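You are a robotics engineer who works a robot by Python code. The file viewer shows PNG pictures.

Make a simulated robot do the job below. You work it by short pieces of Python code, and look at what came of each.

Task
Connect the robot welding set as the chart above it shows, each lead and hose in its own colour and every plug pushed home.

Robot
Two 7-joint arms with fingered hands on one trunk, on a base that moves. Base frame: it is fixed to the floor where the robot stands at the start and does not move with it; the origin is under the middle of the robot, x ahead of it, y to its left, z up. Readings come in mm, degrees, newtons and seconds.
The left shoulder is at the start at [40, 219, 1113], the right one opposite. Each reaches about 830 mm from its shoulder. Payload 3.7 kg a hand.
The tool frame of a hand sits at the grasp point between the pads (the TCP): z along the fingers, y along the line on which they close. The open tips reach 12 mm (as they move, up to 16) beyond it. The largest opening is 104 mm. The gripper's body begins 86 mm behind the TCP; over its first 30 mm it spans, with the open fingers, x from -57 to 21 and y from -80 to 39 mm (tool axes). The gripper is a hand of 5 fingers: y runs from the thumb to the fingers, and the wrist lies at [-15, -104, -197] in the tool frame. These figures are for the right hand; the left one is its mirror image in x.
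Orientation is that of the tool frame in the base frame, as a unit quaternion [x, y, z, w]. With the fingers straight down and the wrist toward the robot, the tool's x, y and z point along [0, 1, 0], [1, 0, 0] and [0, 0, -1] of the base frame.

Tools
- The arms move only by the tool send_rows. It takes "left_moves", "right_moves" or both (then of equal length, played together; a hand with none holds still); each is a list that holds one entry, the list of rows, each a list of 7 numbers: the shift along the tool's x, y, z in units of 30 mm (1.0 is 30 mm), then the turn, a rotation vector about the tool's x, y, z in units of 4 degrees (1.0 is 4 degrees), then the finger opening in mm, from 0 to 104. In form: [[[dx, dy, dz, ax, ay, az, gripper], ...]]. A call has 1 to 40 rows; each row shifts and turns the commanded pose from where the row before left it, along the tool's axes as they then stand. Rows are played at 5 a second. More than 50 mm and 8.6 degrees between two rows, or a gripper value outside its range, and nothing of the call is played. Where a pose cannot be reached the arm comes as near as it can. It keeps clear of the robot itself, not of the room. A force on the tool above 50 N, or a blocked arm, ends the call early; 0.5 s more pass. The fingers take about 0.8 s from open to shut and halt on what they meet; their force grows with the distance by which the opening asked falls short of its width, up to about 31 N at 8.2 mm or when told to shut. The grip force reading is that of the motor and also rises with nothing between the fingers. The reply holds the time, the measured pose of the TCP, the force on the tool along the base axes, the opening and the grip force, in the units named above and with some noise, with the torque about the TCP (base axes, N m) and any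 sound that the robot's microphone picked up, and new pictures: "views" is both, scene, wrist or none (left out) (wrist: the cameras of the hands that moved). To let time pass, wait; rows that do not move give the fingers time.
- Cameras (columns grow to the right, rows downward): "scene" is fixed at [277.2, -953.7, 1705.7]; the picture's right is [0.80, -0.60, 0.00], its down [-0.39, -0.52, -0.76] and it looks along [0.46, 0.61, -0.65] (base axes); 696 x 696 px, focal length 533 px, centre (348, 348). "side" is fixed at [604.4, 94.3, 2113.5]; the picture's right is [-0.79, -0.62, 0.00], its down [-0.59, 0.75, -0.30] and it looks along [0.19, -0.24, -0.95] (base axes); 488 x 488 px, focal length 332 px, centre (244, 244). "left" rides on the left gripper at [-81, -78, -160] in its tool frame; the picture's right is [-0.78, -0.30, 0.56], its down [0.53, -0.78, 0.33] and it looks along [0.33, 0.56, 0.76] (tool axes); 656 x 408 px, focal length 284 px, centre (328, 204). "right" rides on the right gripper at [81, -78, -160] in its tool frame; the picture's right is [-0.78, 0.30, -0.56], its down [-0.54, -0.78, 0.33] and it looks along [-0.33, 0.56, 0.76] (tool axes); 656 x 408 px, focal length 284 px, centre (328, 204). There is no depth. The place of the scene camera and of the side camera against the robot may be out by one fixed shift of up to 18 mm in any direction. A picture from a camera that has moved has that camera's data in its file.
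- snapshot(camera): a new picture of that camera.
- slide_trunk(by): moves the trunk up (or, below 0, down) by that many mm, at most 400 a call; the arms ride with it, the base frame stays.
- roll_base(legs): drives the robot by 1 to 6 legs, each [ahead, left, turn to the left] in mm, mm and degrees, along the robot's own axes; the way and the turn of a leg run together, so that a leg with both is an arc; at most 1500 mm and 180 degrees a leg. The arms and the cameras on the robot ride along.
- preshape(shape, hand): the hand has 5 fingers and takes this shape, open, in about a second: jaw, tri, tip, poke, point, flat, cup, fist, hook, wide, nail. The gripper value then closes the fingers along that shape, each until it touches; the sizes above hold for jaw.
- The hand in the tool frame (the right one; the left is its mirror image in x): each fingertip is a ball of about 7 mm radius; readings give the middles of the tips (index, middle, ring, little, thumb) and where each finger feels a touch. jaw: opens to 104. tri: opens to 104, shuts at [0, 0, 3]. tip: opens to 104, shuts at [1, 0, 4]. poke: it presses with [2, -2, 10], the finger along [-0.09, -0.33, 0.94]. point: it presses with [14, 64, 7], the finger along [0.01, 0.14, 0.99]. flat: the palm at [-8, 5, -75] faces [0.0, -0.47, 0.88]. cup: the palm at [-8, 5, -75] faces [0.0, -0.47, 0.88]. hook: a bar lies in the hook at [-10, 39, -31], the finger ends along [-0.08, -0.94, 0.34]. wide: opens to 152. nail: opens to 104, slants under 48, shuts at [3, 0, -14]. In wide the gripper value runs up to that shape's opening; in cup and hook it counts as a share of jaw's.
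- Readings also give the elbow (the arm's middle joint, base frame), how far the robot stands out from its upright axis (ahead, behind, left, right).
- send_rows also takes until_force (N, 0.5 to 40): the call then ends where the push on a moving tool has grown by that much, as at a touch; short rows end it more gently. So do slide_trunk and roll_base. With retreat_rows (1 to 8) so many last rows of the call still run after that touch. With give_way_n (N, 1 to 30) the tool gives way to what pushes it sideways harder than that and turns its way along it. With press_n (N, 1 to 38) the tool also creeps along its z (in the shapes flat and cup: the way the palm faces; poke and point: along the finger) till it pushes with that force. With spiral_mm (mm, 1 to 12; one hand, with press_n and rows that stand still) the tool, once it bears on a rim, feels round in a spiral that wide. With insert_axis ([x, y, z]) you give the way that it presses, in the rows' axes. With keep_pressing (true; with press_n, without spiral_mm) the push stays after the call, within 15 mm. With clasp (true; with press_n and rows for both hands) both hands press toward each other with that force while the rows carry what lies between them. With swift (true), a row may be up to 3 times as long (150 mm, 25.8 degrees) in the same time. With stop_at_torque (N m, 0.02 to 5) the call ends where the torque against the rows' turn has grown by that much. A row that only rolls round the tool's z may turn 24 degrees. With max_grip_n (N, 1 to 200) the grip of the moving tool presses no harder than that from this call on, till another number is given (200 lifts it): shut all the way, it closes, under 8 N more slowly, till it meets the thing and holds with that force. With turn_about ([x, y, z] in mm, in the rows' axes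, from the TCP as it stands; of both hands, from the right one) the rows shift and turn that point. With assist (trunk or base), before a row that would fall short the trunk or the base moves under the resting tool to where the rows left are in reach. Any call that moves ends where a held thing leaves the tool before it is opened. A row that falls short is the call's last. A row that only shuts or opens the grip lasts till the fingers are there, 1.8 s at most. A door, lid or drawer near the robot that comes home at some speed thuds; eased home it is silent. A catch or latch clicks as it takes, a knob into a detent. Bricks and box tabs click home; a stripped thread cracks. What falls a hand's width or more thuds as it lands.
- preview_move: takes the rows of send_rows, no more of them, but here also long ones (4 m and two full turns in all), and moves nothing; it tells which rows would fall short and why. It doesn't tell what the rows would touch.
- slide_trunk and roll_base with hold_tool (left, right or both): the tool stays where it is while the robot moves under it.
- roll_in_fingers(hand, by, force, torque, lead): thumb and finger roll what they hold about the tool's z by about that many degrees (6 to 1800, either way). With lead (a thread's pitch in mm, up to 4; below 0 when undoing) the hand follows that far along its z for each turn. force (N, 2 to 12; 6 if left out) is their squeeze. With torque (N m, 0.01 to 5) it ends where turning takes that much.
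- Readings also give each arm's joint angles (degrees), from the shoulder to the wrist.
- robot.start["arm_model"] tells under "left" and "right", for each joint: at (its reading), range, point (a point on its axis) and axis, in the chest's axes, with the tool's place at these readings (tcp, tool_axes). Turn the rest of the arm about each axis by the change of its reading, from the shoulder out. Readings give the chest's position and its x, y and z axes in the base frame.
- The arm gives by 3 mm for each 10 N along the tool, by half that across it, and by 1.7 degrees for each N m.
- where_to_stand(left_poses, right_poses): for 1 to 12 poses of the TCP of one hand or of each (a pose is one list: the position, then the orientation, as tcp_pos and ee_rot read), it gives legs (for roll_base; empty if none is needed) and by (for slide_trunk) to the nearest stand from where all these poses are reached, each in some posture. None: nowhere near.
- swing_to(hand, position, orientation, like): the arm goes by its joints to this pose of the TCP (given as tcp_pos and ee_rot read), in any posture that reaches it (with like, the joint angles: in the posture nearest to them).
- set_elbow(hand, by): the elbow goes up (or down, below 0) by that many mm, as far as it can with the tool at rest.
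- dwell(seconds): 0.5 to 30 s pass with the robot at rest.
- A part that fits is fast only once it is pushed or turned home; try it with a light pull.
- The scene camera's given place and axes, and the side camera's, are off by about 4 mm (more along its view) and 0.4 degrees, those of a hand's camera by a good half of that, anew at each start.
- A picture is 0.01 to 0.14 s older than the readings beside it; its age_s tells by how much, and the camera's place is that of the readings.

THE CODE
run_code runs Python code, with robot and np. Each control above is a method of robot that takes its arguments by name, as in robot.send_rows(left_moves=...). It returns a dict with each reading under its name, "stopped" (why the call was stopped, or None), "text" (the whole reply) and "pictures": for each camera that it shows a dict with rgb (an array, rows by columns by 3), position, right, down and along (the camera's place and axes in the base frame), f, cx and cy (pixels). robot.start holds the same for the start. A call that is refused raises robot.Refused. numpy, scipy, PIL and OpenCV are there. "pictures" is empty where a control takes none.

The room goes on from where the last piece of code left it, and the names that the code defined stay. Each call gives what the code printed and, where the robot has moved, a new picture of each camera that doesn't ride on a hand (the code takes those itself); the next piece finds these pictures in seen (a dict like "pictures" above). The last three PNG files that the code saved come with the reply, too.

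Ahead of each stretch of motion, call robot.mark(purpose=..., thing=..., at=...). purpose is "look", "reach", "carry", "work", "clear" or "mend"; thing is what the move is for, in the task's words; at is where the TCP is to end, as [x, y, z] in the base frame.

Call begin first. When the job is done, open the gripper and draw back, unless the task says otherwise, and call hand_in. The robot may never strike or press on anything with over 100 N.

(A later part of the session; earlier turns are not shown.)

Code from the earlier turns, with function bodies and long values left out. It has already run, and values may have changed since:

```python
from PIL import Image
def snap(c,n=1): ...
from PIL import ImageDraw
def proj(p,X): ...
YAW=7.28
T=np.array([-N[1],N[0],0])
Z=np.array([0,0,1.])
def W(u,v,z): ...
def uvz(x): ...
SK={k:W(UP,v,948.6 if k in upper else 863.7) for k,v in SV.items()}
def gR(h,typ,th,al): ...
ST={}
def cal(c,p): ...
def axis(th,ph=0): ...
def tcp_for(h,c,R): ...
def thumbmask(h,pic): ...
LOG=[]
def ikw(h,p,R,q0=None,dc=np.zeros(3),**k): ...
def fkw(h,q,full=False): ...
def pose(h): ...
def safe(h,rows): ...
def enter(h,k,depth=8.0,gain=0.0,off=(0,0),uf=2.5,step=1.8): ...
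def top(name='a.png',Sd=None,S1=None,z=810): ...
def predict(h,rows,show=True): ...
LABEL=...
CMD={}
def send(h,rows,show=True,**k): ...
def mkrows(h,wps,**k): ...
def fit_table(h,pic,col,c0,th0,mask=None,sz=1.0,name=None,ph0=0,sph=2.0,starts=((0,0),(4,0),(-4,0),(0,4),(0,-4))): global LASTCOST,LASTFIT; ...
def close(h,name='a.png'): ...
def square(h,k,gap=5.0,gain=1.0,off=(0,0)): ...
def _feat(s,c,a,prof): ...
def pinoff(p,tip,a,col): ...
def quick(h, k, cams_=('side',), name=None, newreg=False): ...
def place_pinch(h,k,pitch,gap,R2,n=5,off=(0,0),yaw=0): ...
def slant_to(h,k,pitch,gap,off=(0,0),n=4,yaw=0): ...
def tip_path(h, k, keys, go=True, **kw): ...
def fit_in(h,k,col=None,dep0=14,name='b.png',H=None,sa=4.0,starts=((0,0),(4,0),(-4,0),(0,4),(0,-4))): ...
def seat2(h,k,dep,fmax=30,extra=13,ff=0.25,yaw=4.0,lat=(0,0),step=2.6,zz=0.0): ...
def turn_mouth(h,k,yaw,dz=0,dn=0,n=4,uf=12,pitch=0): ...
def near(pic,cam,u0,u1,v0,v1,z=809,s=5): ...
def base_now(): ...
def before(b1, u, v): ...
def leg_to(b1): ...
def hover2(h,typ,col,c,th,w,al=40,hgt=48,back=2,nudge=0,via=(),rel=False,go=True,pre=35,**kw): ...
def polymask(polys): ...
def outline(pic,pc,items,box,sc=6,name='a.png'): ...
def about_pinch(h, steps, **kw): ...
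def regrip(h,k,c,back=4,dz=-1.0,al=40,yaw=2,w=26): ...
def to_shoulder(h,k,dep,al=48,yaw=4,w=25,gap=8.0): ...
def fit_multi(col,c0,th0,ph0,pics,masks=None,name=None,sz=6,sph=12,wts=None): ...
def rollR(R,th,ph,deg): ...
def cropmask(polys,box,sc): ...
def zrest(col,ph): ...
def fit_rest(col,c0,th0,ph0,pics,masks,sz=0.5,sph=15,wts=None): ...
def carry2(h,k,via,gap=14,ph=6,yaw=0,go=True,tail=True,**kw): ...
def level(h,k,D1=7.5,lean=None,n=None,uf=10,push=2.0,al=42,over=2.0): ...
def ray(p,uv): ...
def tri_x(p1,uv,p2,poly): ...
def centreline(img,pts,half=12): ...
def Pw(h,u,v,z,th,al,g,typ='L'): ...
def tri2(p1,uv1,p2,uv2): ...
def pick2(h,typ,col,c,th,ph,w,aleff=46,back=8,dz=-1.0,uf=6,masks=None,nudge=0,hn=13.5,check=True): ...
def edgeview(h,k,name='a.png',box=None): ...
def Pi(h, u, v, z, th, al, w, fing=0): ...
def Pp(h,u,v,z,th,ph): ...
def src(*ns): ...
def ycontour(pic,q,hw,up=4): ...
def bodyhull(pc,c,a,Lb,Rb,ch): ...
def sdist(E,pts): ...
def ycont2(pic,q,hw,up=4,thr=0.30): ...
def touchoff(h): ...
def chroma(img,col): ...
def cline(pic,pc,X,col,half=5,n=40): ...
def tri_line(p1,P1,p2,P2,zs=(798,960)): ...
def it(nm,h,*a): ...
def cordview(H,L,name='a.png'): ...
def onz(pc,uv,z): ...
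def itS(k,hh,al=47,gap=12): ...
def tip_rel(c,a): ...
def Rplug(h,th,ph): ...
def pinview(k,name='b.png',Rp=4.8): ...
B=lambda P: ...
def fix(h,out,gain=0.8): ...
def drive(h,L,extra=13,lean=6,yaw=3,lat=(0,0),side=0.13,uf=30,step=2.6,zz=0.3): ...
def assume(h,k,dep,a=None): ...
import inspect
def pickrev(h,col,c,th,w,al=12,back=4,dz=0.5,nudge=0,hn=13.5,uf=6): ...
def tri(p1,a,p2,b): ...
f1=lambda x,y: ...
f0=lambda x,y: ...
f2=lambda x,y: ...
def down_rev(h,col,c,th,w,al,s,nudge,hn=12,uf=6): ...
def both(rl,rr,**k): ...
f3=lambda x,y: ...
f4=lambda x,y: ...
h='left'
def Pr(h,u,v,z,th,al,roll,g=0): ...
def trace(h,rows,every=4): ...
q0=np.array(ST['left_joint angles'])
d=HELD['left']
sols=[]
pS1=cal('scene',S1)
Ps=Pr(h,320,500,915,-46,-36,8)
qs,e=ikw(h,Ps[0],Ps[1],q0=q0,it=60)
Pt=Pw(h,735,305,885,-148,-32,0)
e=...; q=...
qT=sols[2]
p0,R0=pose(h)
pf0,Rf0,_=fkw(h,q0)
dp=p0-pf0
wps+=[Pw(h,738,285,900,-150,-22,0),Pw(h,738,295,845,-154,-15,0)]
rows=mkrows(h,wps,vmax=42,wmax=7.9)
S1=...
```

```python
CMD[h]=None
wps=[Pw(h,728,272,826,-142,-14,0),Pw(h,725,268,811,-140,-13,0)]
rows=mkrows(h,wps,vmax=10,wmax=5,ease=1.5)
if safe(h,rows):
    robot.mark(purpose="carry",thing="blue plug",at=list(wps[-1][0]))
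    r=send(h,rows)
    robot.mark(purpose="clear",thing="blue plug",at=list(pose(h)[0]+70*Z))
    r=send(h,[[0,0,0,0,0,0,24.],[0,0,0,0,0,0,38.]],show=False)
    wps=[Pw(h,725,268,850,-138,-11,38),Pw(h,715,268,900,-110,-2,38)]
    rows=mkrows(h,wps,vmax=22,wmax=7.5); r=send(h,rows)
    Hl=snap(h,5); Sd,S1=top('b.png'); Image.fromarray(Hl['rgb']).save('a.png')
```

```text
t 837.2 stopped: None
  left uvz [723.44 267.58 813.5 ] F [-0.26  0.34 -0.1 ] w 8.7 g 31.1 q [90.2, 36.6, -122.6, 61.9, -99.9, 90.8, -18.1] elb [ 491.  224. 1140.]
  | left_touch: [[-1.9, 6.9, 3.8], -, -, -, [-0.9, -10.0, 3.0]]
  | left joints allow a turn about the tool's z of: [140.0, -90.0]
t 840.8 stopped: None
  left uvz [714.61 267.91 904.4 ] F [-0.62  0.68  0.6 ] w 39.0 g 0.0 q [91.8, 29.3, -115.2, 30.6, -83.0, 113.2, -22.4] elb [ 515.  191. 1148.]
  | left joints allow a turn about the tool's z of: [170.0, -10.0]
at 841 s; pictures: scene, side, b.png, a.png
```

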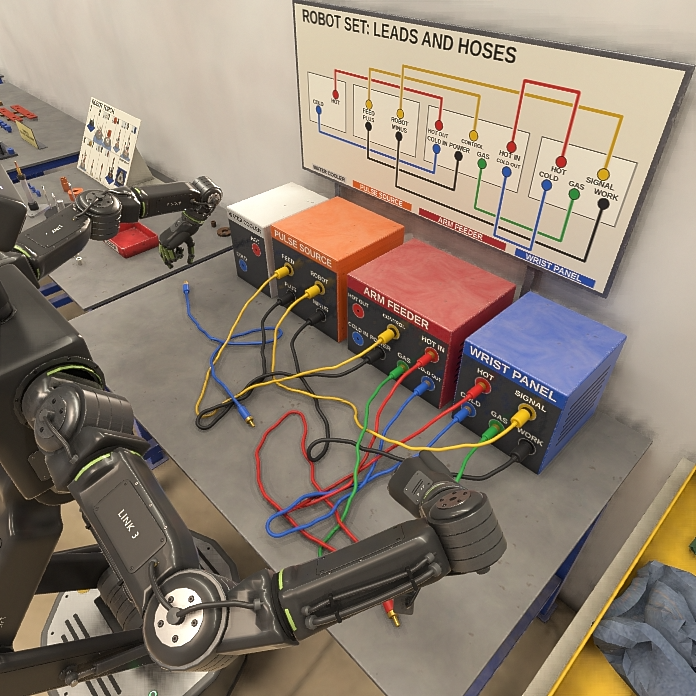

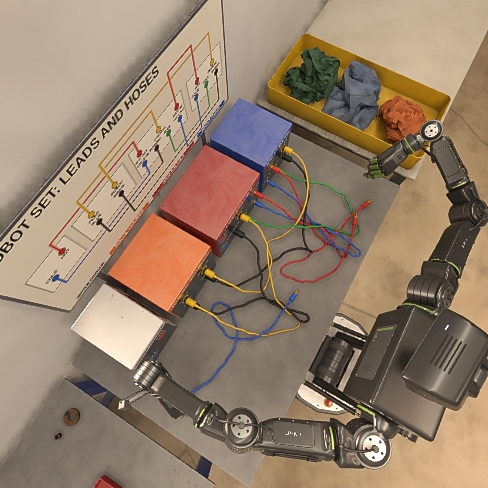

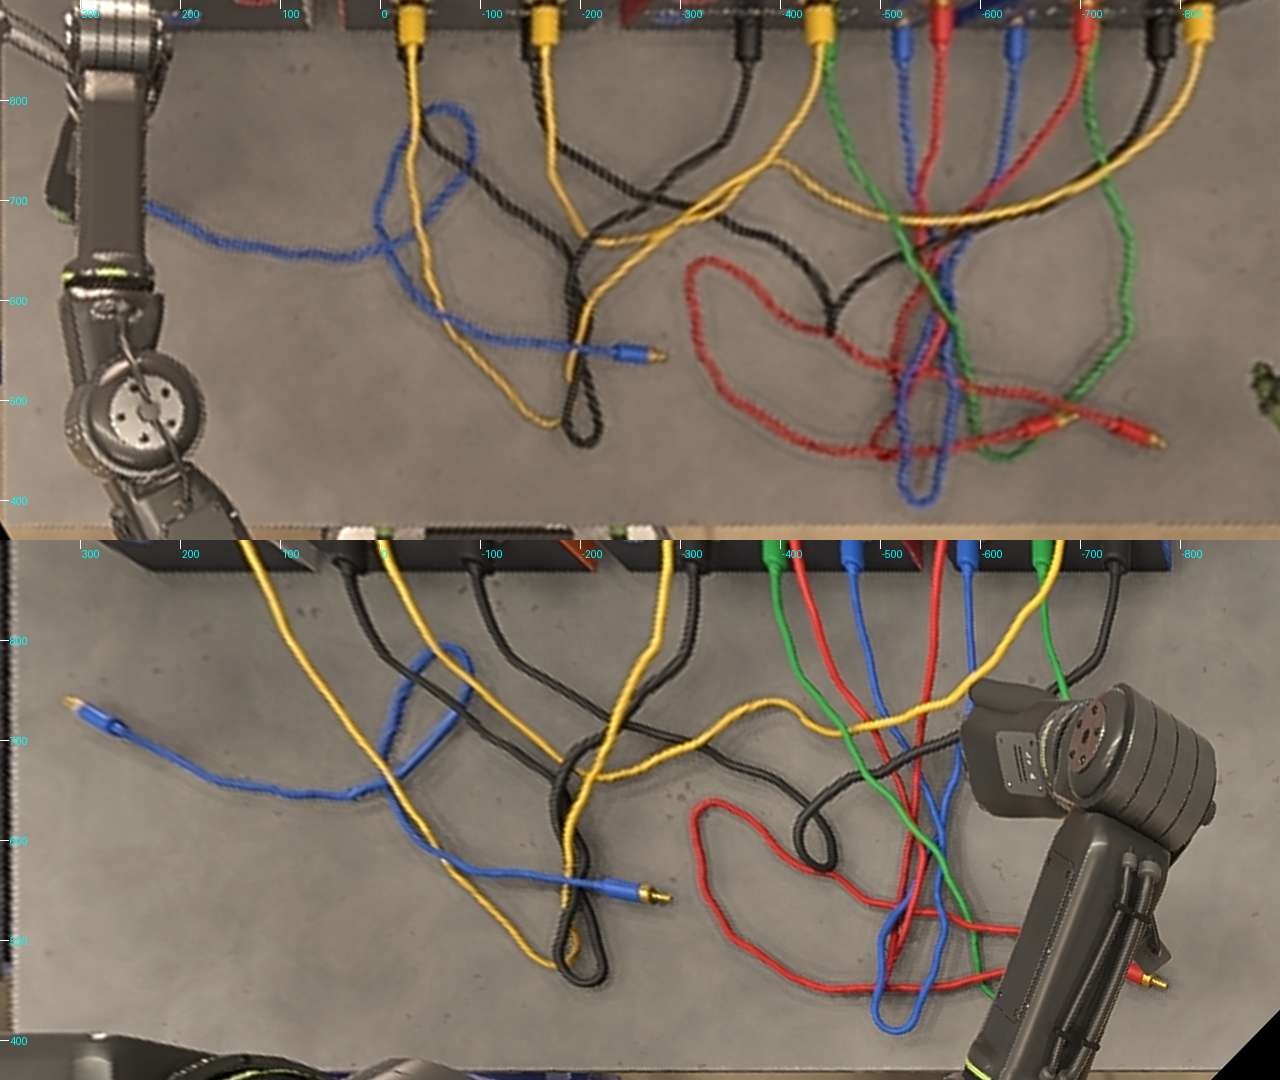

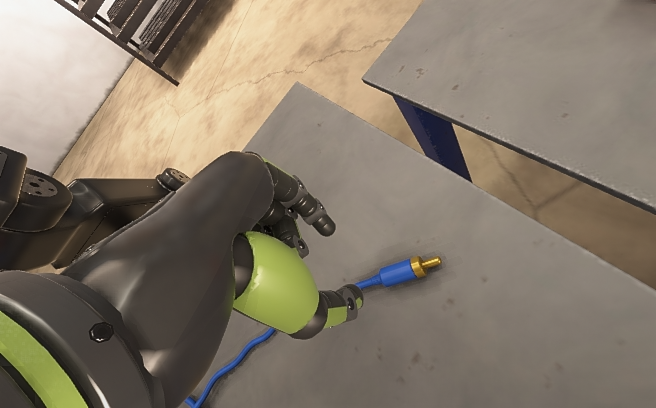

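```python
cb,thb=fit_table(h,Hl,'b',W(725,285,809.3),YAW+60,mask=thumbmask(h,Hl),sz=1,sph=4,name='a.png')
CMD[h]=None
Rg=gR(h,'L',thb,42); pt=tcp_for(h,cb-7*axis(thb),Rg)
wps=[Pw(h,660,225,905,-60,18,36),Pw(h,670,235,900,0,36,34),(pt+75*Z,Rg,32),(pt+45*Z,Rg,32)]
rows=mkrows(h,wps,vmax=40,wmax=8.0); trace(h,rows,3); print(len(rows),safe(h,rows))
for nm,P in (('cCOLD',itS('cCOLD','left')),('trail',it('t','left',548,-245,812,-98,47)),('COLDIN',itS('COLDIN','left'))):
    for seed in ([70,40,-70,70,-50,45,55],[70,40,-70,70,130,-45,-125]):
        q,e=ikw(h,P[2],P[3],q0=np.array(seed,float),it=60); print(nm,q.round(),round(e,1),uvz(fkw(h,q)[2][3]).round())
```

```text
table: c [678.39 363.57 809.41] uv [719.   274.68 809.41] th 68.1 pitch -0.3 cost 1.09
    2 [698. 254. 905.] [  95.   31. -126.   31.  -62.  113.  -12.] e0 [ 510.  201. 1160.]
    5 [674. 236. 907.] [  96.   43. -119.   42.  -49.  109.    9.] e0 [ 474.  254. 1164.]
    8 [663. 228. 907.] [  98.   57. -116.   58.  -40.   95.   28.] e0 [ 418.  306. 1165.]
    11 [664. 230. 905.] [ 100.   70. -115.   74.  -38.   74.   43.] e0 [ 354.  343. 1160.]
    14 [670. 235. 902.] [ 101.   81. -116.   90.  -42.   50.   59.] e0 [ 297.  361. 1151.]
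    17 [684. 245. 898.] [ 104.   86. -120.  102.  -67.   27.   94.] e0 [ 272.  365. 1147.]
    20 [702. 257. 891.] [  79.   83.  -96.  109. -133.   29.  170.] e0 [ 287.  363. 1134.]
    23 [715. 267. 867.] [  16.   59.  -19.  108. -154.   57.  170.] e0 [294. 320. 992.]
    24 [715. 267. 857.] [  15.   59.  -19.  107. -155.   56.  170.] e0 [292. 317. 987.]
25 True
cCOLD [ 63.  54. -70.  60. -49.  45.  50.] 0.0 [ 412.  297. 1062.]
cCOLD [  63.   54.  -70.   60.  131.  -45. -130.] 0.0 [ 412.  297. 1062.]
trail [ 63.  15. -83.  75. -58.  81.  26.] 0.0 [ 508.  115. 1007.]
trail [  63.   15.  -83.   75.  122.  -81. -154.] 0.0 [ 508.  115. 1007.]
COLDIN [ 100.   -9. -145.   63.  -24.   -8.   99.] 0.0 [ 540.  -10. 1187.]
COLDIN [ 100.   -9. -145.   63.  156.    8.  -81.] 0.0 [ 540.  -10. 1187.]
at 841 s; pictures: scene, side, a.png
```

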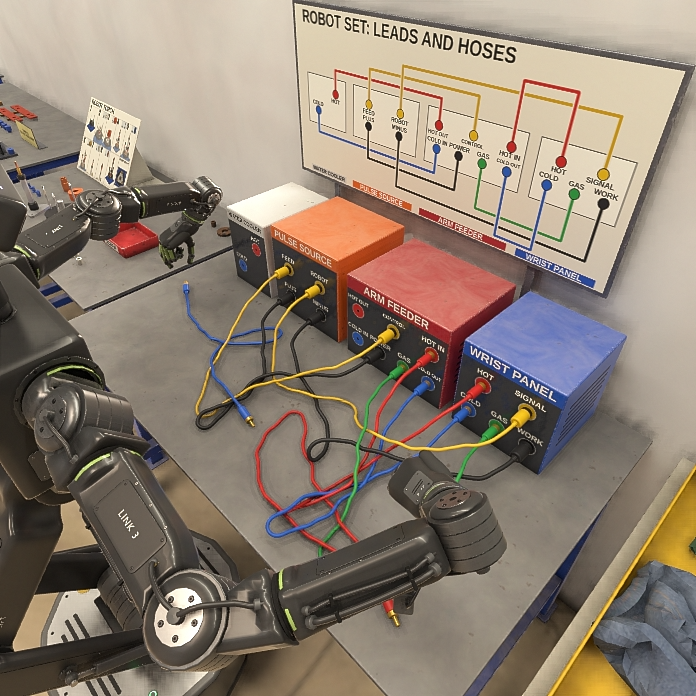

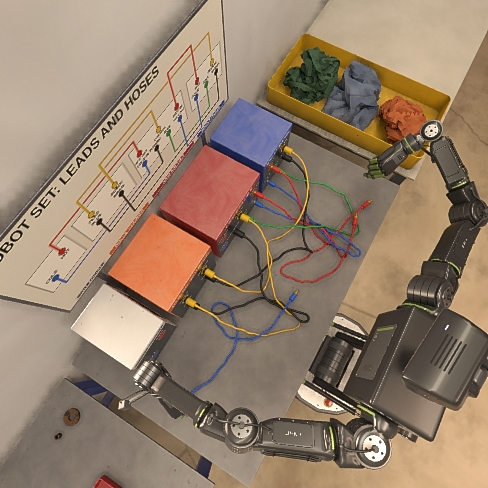

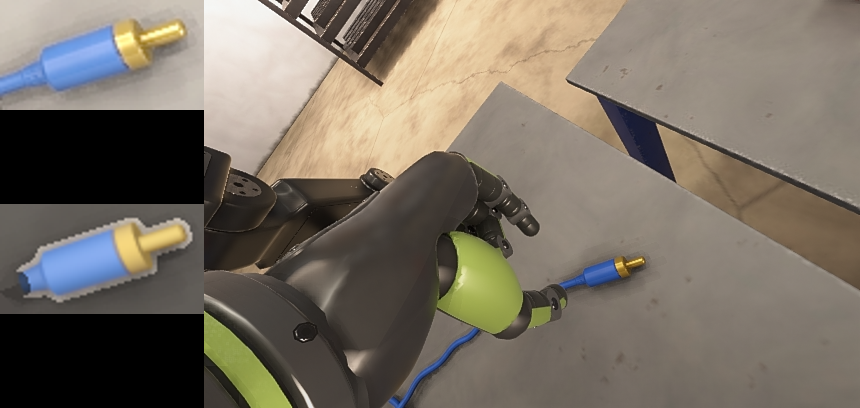

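```python
Rp=gR(h,'L',thb,48); pp=tcp_for(h,cb-7*axis(thb),Rp)
for nm,mid in (('direct',[Pw(h,660,225,905,-60,18,36),Pw(h,670,235,900,0,36,34)]),('straight',[Pw(h,655,225,905,-60,25,36),Pw(h,690,230,950,2,70,34),Pw(h,700,250,940,28,70,34)])):
    CMD[h]=None
    wps=mid+[(pt+75*Z,Rg,32),(pt+45*Z,Rg,32),(pp,Rp,32)]
    rows=mkrows(h,wps,vmax=40,wmax=8.0); print(nm); trace(h,rows,3); print(len(rows),safe(h,rows))
CMD.clear()
```

```text
direct
    2 [698. 254. 905.] [  95.   31. -125.   31.  -63.  113.  -12.] e0 [ 511.  200. 1159.]
    5 [675. 237. 907.] [  96.   42. -119.   42.  -50.  110.    8.] e0 [ 477.  250. 1164.]
    8 [663. 228. 907.] [  98.   56. -116.   57.  -41.   97.   27.] e0 [ 424.  302. 1165.]
    11 [664. 230. 905.] [  99.   69. -115.   72.  -38.   77.   41.] e0 [ 362.  340. 1160.]
    14 [669. 234. 903.] [ 101.   80. -115.   87.  -41.   54.   56.] e0 [ 304.  359. 1152.]
    17 [680. 243. 899.] [ 102.   86. -118.  100.  -58.   31.   84.] e0 [ 273.  365. 1147.]
    20 [697. 254. 893.] [ 103.   84. -122.  108. -121.   23.  158.] e0 [ 284.  364. 1149.]
    23 [715. 266. 885.] [  18.   62.  -19.  109. -151.   58.  170.] e0 [ 295.  327. 1005.]
    26 [715. 267. 812.] [  12.   56.  -21.  103. -162.   49.  170.] e15 [286. 310. 973.]
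PREVIEW: left hand would fall short: row 26, 27 (row 26: joint 5 at its end (1 is at the shoulder); short by 8.0 mm and 1.0 degrees; another posture of the arm reaches the last pose; with assist the robot looks for a place from which the rows are in reach)
27 False
straight
    2 [697. 254. 905.] [  95.   32. -123.   31.  -63.  113.  -13.] e0 [ 508.  206. 1158.]
    5 [672. 237. 907.] [  96.   45. -118.   43.  -48.  109.    5.] e0 [ 468.  261. 1163.]
    8 [661. 228. 913.] [  97.   60. -114.   60.  -38.   95.   19.] e0 [ 403.  317. 1161.]
    11 [668. 227. 926.] [  97.   76. -111.   77.  -33.   73.   25.] e0 [ 328.  353. 1153.]
    14 [679. 228. 940.] [  94.   88. -110.   93.  -25.   46.   21.] e0 [ 263.  366. 1143.]
    17 [689. 233. 949.] [  94.   93. -115.  107.    5.   17.   -5.] e0 [ 230.  368. 1139.]
    20 [699. 249. 937.] [ 113.   90. -138.  117.  -23.  -18.   32.] e0 [ 247.  368. 1138.]
    23 [708. 260. 908.] [ 113.   80. -138.  115.    5.  -35.   31.] e0 [ 301.  360. 1161.]
    26 [715. 267. 852.] [ 105.   69. -137.  107.   14.  -41.   44.] e0 [ 356.  342. 1167.]
    28 [715. 267. 812.] [  95.   65. -135.  104.   -0.  -46.   55.] e0 [ 378.  332. 1145.]
PREVIEW: left hand would fall short: row 26 (row 26: joint 2, 5 at its end (1 is at the shoulder); short by 5.0 mm and 4.0 degrees; another posture of the arm reaches the last pose; with assist the robot looks for a place from which the rows are in reach)
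29 False
at 841 s; pictures: scene, side
```

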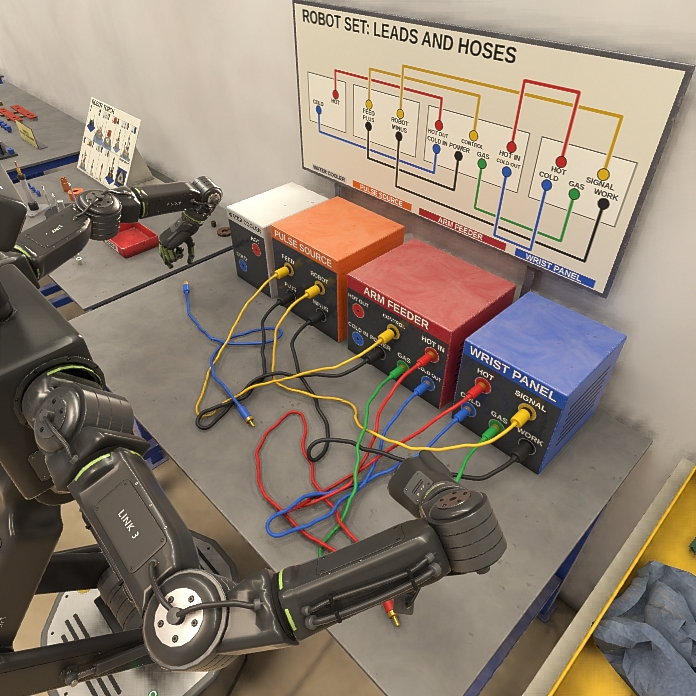

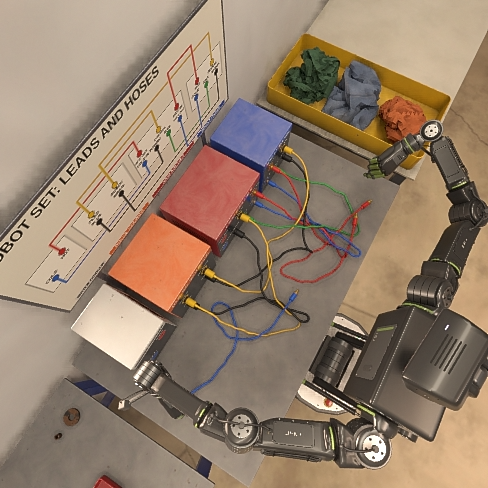

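```python
res={}
for alm in (54,58,62,66):
    line=[]
    for thm in (5,20):
        CMD[h]=None
        wps=[Pw(h,655,225,905,-60,22,36),Pw(h,690,235,925,thm,alm,34),Pw(h,705,255,905,thm+28,alm-6,34),(pt+45*Z,Rg,32),(pp,Rp,32)]
        rows=mkrows(h,wps,vmax=40,wmax=8.0); t=robot.preview_move(left_moves=[rows[:40]])['text']; line.append((thm,len(rows),t.startswith('every row')))
    print(alm,line)
CMD.clear()
```

```text
54 [(5, 27, False), (20, 27, True)]
58 [(5, 27, True), (20, 27, True)]
62 [(5, 27, True), (20, 27, True)]
66 [(5, 28, True), (20, 28, True)]
at 841 s; pictures: scene, side
```

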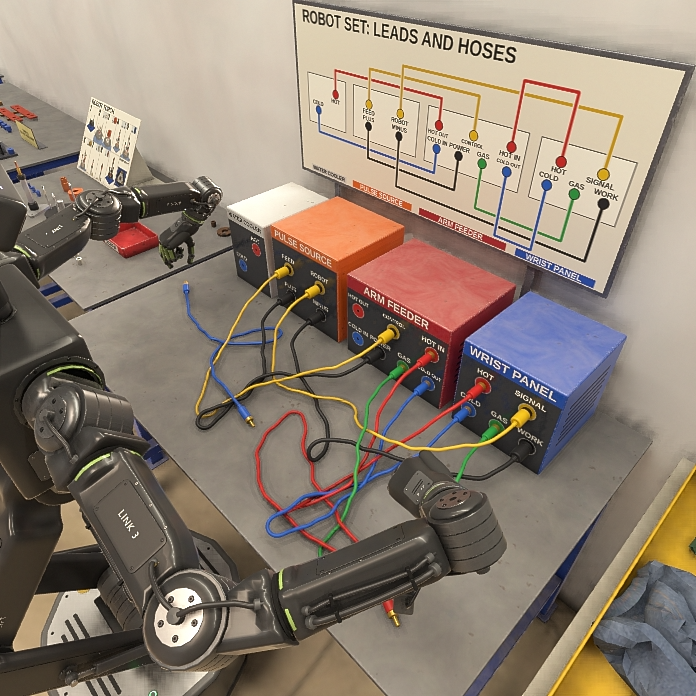

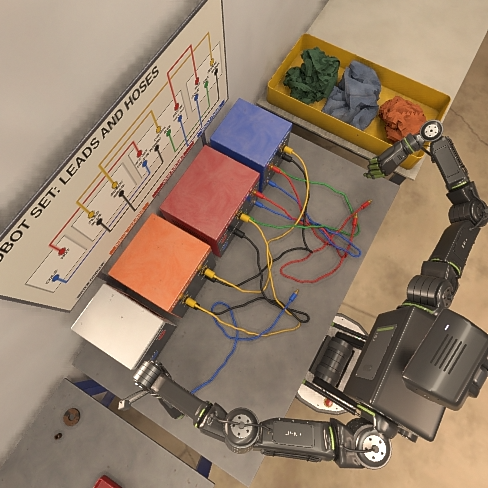

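```python
CMD[h]=None
wps=[Pw(h,655,225,905,-60,22,36),Pw(h,690,235,925,16,62,34),Pw(h,705,255,905,44,56,34),(pt+45*Z,Rg,32)]
rows=mkrows(h,wps,vmax=40,wmax=8.0)
if safe(h,rows):
    robot.mark(purpose="reach",thing="blue plug",at=list(pp))
    r=send(h,rows); H=snap(h,5); LOG.append(('above b',H,dict(ST)))
    cb,thb=fit_table(h,H,'b',cb,thb,mask=thumbmask(h,H),sz=1,sph=4,name='a.png')
```

```text
t 848.3 stopped: None
  left uvz [716.02 271.05 857.6 ] F [-0.42 -0.15  0.1 ] w 32.8 g 0.0 q [23.8, 67.1, -35.1, 106.4, 23.7, -50.6, 2.0] elb [ 299.  336. 1034.]
  | left joints allow a turn about the tool's z of: [200.0, -230.0]
  table: c [680.89 370.01 809.34] uv [722.29 280.74 809.34] th 67.7 pitch 3.0 cost 1.01
at 848 s; pictures: scene, side, a.png
```

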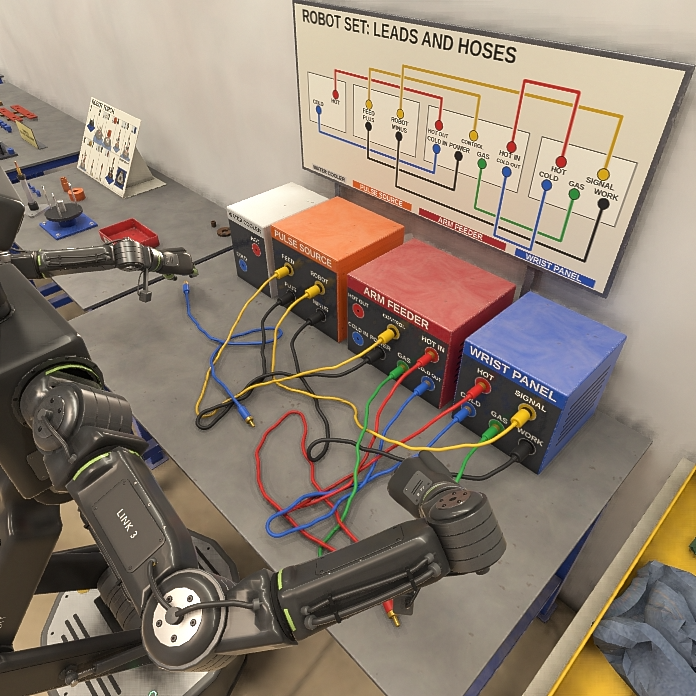

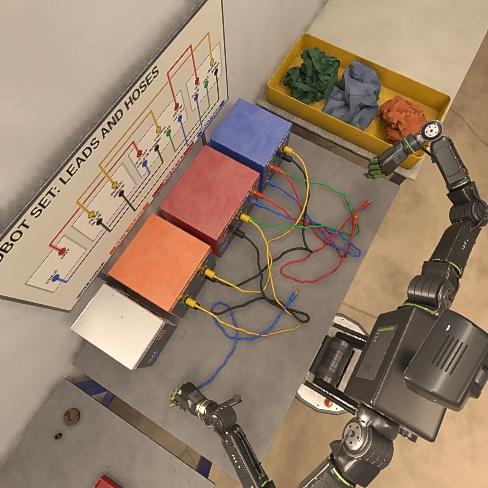

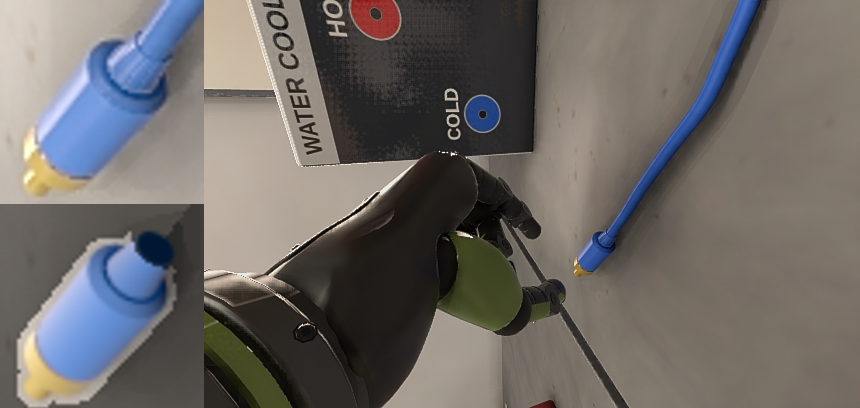

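```python
cb=W(720.6,277.6,809.3)
out=pick2(h,'L','b',cb,thb,0,32,aleff=48,back=7,dz=0)
```

```text
t 851.0 stopped: None
  left uvz [715.55 270.51 811.  ] F [-0.18  0.93  0.9 ] w 32.7 g 0.1 q [18.4, 61.9, -36.0, 102.8, 8.7, -46.9, 6.5] elb [ 292.  321. 1004.]
  | left_touch: [-, -, -, -, [-3.8, -27.1, 11.6]]
  | left joints allow a turn about the tool's z of: [220.0, -220.0]
  err uvz [-0.41 -0.24 -0.17] rot [-0.31  0.1   0.11]
  table: c [680.15 369.5  809.27] uv [721.49 280.34 809.27] th 67.0 pitch 2.4 cost 0.88
  off: along 3.2 side -0.4 up 0.1
at 851 s; pictures: scene, side, a.png
```

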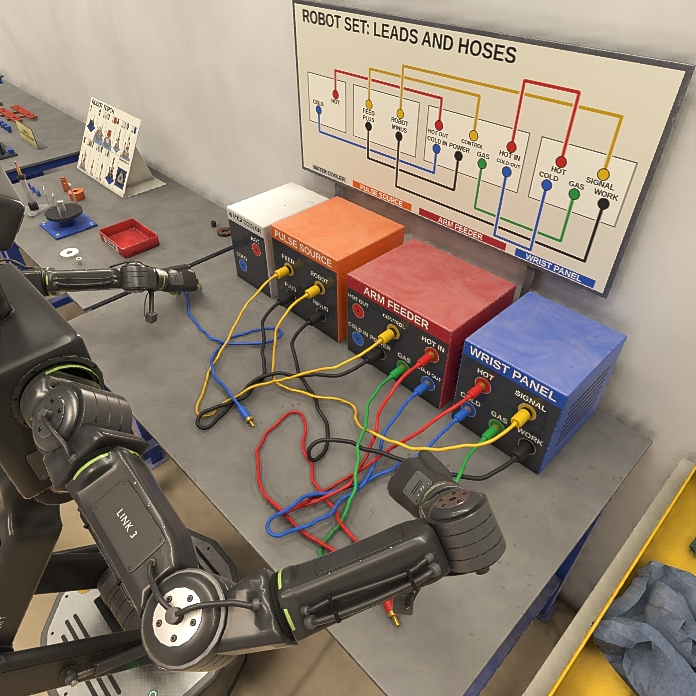

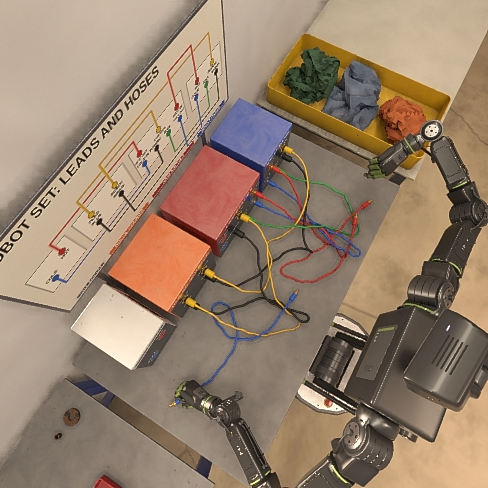

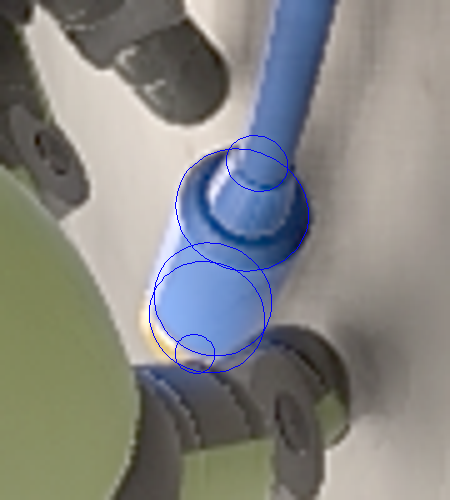

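```python
fix(h,out,0.8); ok=close(h,'a.png')
```

```text
closed w 12.8 g 4.3 F [-0.4, 0.2, -0.5] touch [[-0.5, 7.6, 3.8], None, None, None, [0.2, -8.1, 3.0]] tips [[0.1, 13.7, 3.7], [-0.2, -14.9, 3.6]]
  held: yaw 61.5 pitch 3.0 cost 0.92 | tool c [ 4.86 -0.18  8.01] a [0.711, -0.016, 0.703] pinch s=-6.5 off [-0.25 -0.52  0.24]
  hold ok: True
at 853 s; pictures: scene, side, a.png
```

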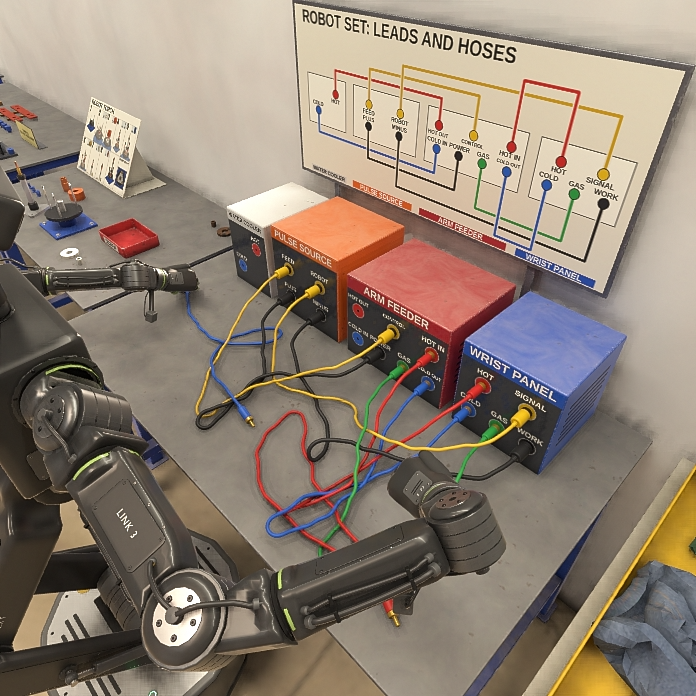

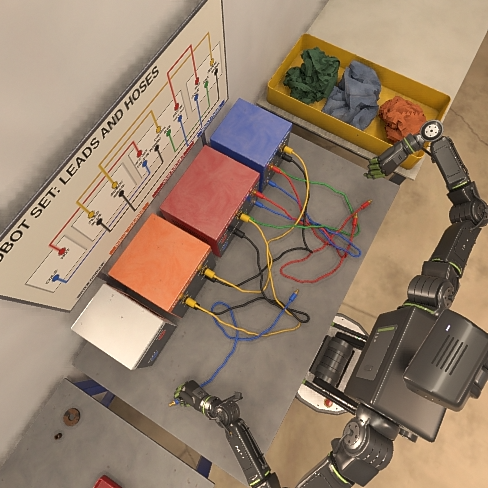

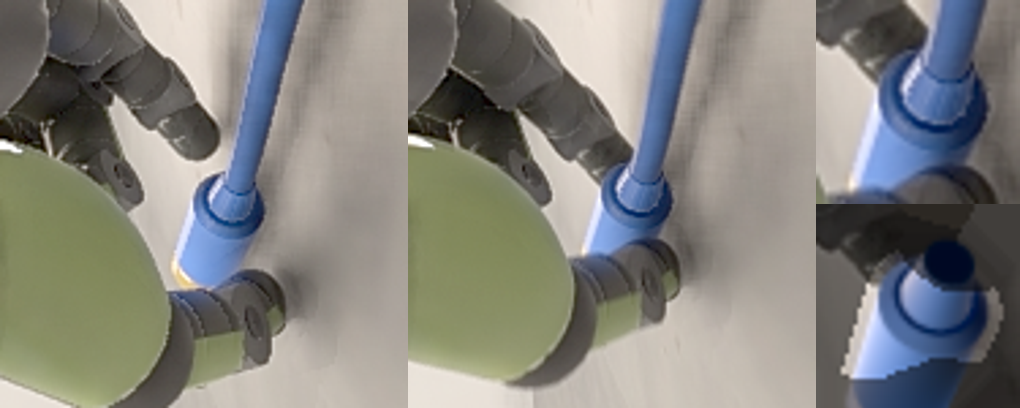

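```python
r=send(h,[[0,0,0,0,0,0,0.]]*2); print(np.array(r[h+'_fingertips'])[[0,4]]); print(r['text'][-500:])
```

```text
t 853.7 stopped: None
  left uvz [717.87 270.51 811.6 ] F [ 0.3  -0.04  0.1 ] w 9.1 g 30.6 q [18.6, 62.0, -36.0, 102.4, 9.0, -46.5, 6.2] elb [ 297.  321. 1005.]
  | left_mean force: [-0.08, 0.02, -0.08]
  | left_touch: [[-1.3, 8.9, 3.8], -, -, -, [0.1, -8.2, 2.6]]
  | right_mean force: [0.09, -0.37, -0.36]
  | left joints allow a turn about the tool's z of: [220.0, -220.0]
[[ -1.1  11.7   3.3]
 [ -0.4 -12.5   1.9]]
47.5], [-24.9, -6.7, -55.1], [-36.1, -7.7, -62.1], [0.1, -24.9, 3.3]]
right_joint angles: [129.2, 100.8, -107.9, 72.2, 125.5, -95.5, -120.9]
right_elbow: [290.6, -675.3, 1118.2]
left joints allow a turn about the tool's z of: [220.0, -220.0]
trunk travel left (down, up): [-387.0, 84.0]
robot x, y, heading: [209.1, -144.1, 7.4]
stands out: [555.0, 353.0, 569.0, 752.0]
chest position: [210.6, -145.1, 1148.7]
chest axes: [[0.9918, 0.1275, -0.0004], [-0.1275, 0.9918, 0.0008], [0.0005, -0.0007, 1.0]]
at 854 s; pictures: scene, side
```

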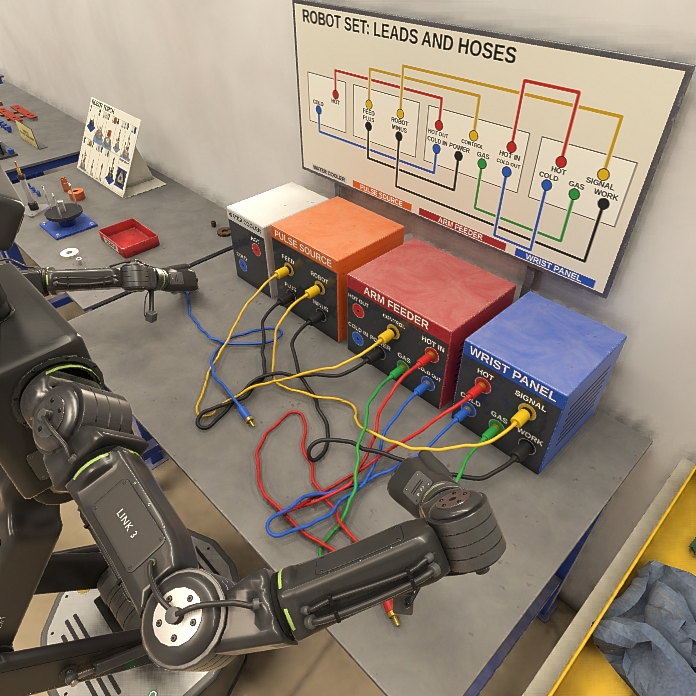

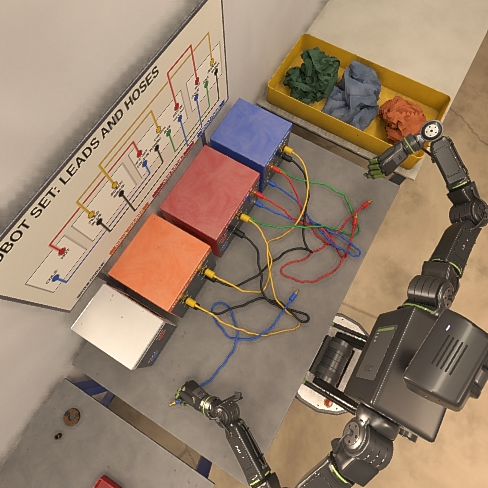

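```python
k='cCOLD'; print(LABEL[k])
r=carry2(h,k,via=[(728,262,840,50,2),(775,205,862,10,0)],ph=0,gap=14,vmax=22)
if r: e=quick(h,k,cams_=('side','scene'),name='a.png',newreg=True)
```

```text
WATER COOLER COLD
  predicted q [  53.   56.  -53.   66.  117.  -51. -121.] e 0.0 elbow [ 390.  303. 1041.] lowest 1007
  rows 14
t 856.8 stopped: None
  left uvz [807.96 194.48 862.7 ] F [ 0.83 -0.61  0.  ] w 9.1 g 31.6 q [51.0, 54.9, -49.7, 65.4, 114.9, -52.3, -121.3] elb [ 389.  300. 1035.]
  | left_touch: [[-0.5, 8.9, 4.0], -, -, -, [-1.2, -8.4, 2.7]]
  | left joints allow a turn about the tool's z of: [180.0, -360.0]
  err uvz [ 0.53 -0.19 -0.65] rot [ 0.21  0.16 -0.25]
  scores {'cHOT': 0.19, 'cCOLD': 0.35, 'FEED': 0.63, 'ROBOT': 0.46, 'PLUS': 0.7, 'MINUS': 0.54, 'HOTOUT': 0.21, 'COLDIN': 0.5, 'POWER': 0.4, 'CONTROL': 0.26, 'fGAS': 0.23}
  reg ['FEED', 'ROBOT', 'PLUS', 'MINUS', 'COLDIN'] [ 0.39  1.57 -0.21] [-0.04 -0.1  -0.2 ] sd [1.2 0.8 0.6] rms 0.06
  tip-socket [-17.13  -1.48   1.64] yaw -1.1 pitch 1.3 cost 0.84 alpha 43 aT [ 0.73 -0.    0.68] pin res [(-0.2, 29), (-0.0, 43)]
at 857 s; pictures: scene, side, a.png
```

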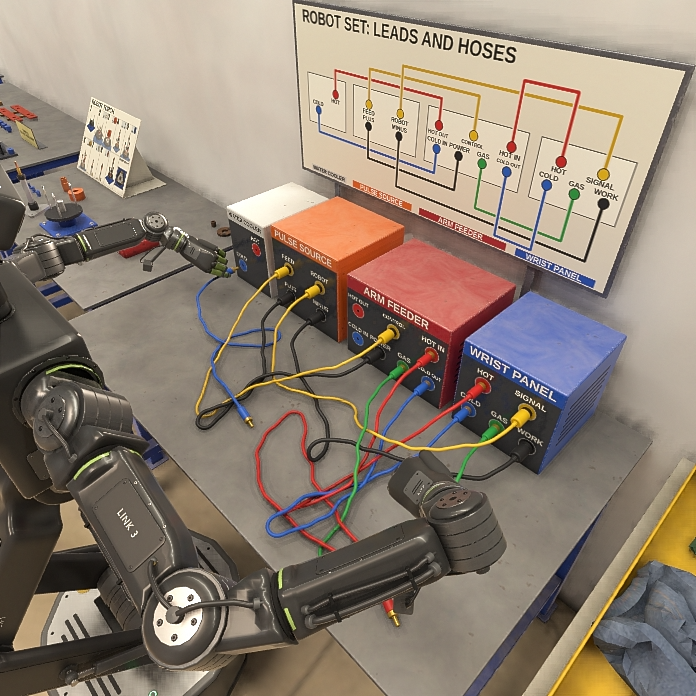

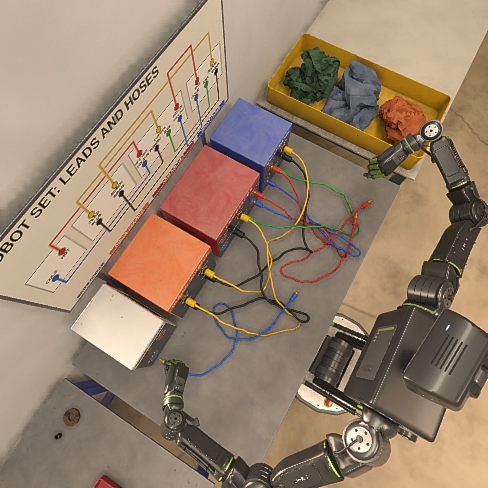

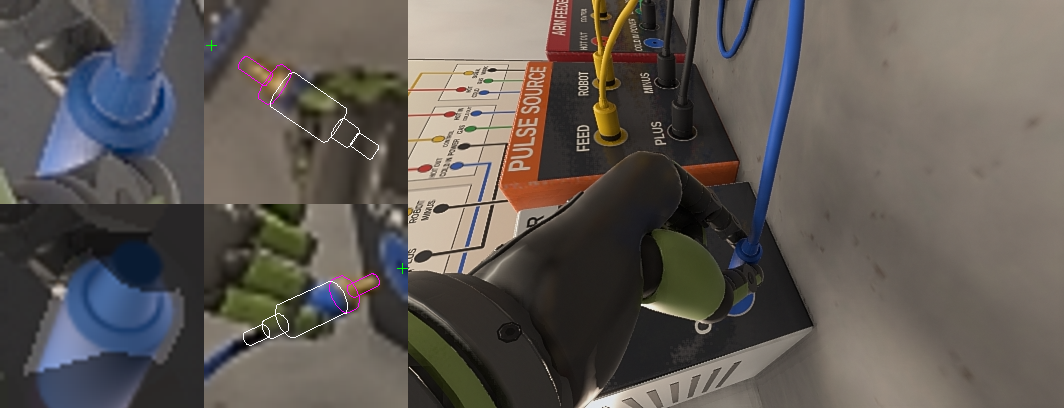

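```python
Hh=[l for l in LOG if l[0]=='above b'][-1][1]; ph_=cal(h,Hh); print('cCOLD predicted px',proj(ph_,SK['cCOLD']),'cHOT',proj(ph_,SK['cHOT']))
r=square(h,k,gap=5,gain=0); pinview(k,'b.png',3.3); print(uvz(np.array(ST[h+'_contact_force'])))
e=quick(h,k,cams_=('side','scene'),name='a.png',newreg=False)
im=Image.fromarray(Hh['rgb']).crop((130,0,330,150)).resize((1200,900),Image.BICUBIC); dd=ImageDraw.Draw(im)
for kk in ('cCOLD','cHOT'):
    q=(proj(ph_,SK[kk])-np.array((130,0)))*6; dd.ellipse([q[0]-3,q[1]-3,q[0]+3,q[1]+3],fill=(0,255,0))
im.save('c.png')
```

```text
cCOLD predicted px [280.88 113.2 ] cHOT [174.89  12.87]
[ 0.11  0.09 -0.2 ]
  tip-socket [-6.99 -0.74 -1.26] yaw -3.5 pitch 0.6 cost 0.86 alpha 44 aT [0.72 0.04 0.69] pin res [(-0.6, 36), (0.1, 43)]
at 858 s; pictures: scene, side, b.png, a.png, c.png
```

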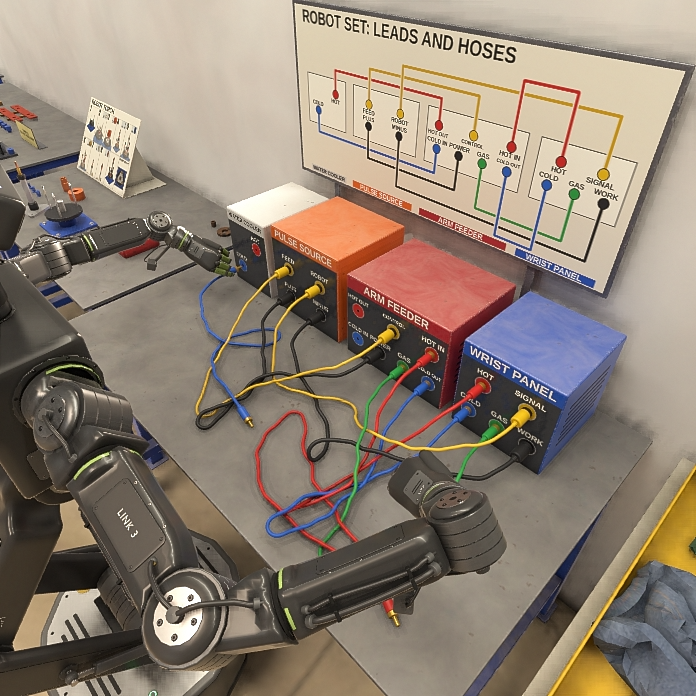

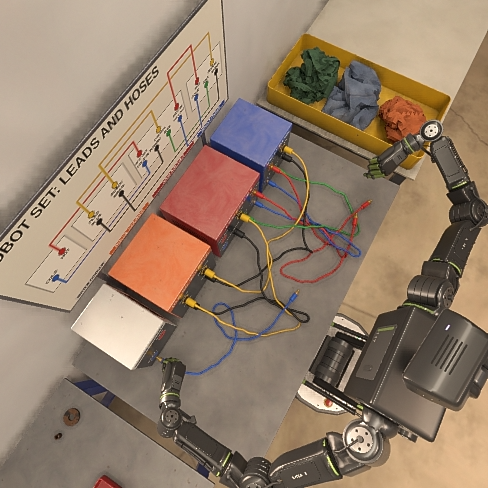

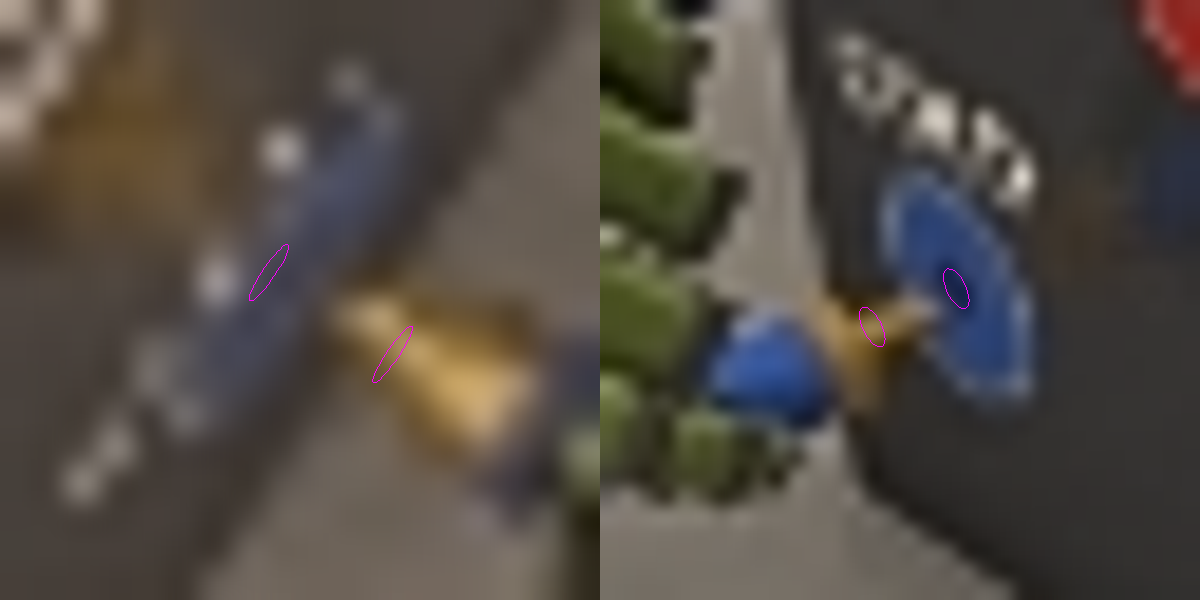

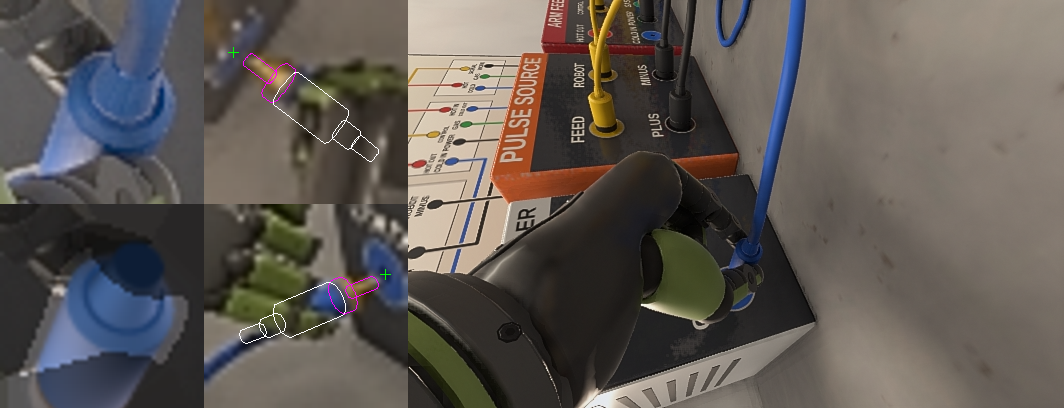

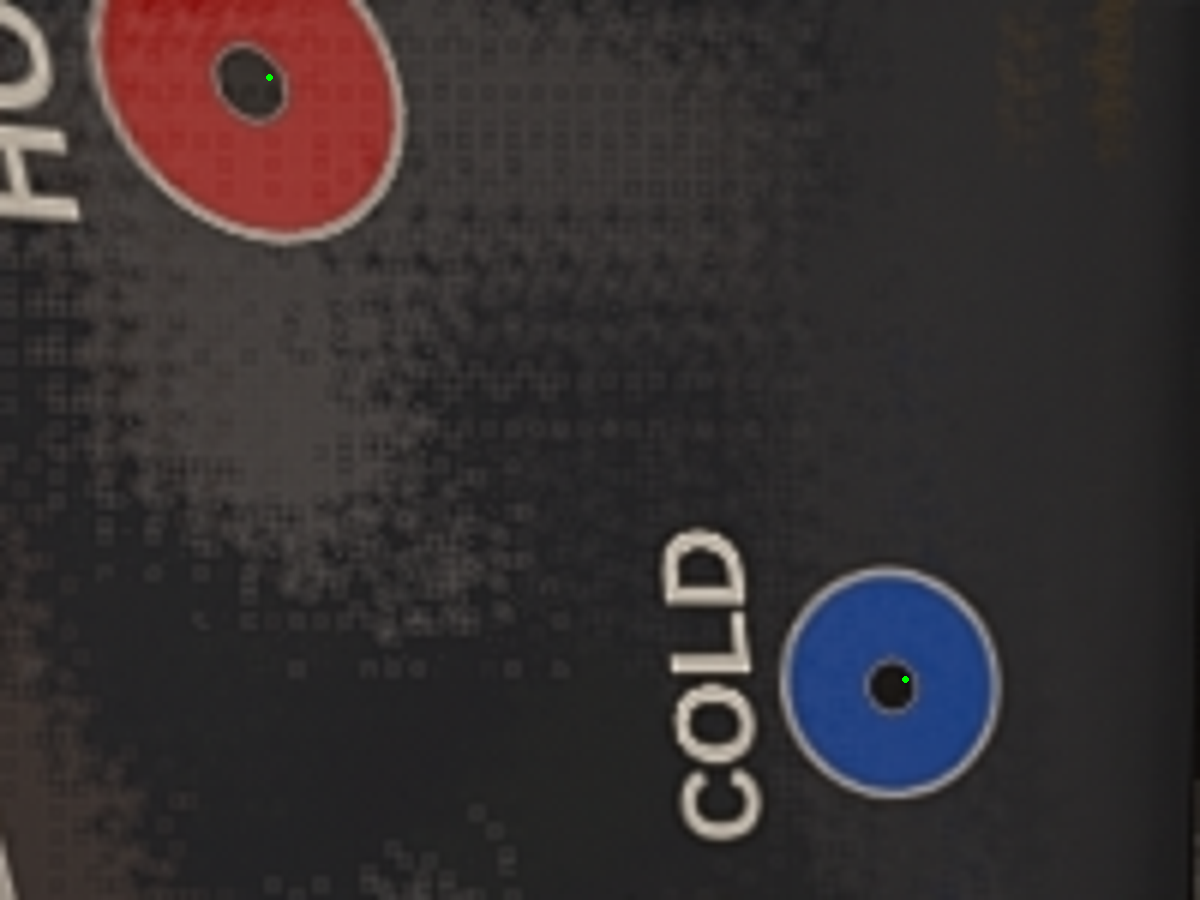

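```python
r,dep=enter(h,k,depth=9,gain=0.4,off=(0.1,0.1),uf=4); pinview(k,'b.png',3.3)
```

```text
t 860.2 stopped: stopped in row 9 (left hand): the force on the tool changed by as much as was asked; the commanded pose now lies on the row's line, as far along as the tool got
  left uvz [831.91 195.76 862.9 ] F [-1.33 -1.75 -0.1 ] w 9.1 g 30.8 q [55.1, 50.9, -51.9, 58.4, 114.4, -52.9, -122.3] elb [ 412.  284. 1040.]
  | left_touch: [[-1.0, 9.3, 4.7], -, -, -, [-1.4, -8.8, 3.6]]
  | left joints allow a turn about the tool's z of: [180.0, -360.0]
  | stopped in row 9 (left hand): the force on the tool changed by as much as was asked; the commanded pose now lies on the row's line, as far along as the tool got
  depth/offset by hand pose [ 3.14 -0.3   0.3 ]
at 860 s; pictures: scene, side, b.png
```

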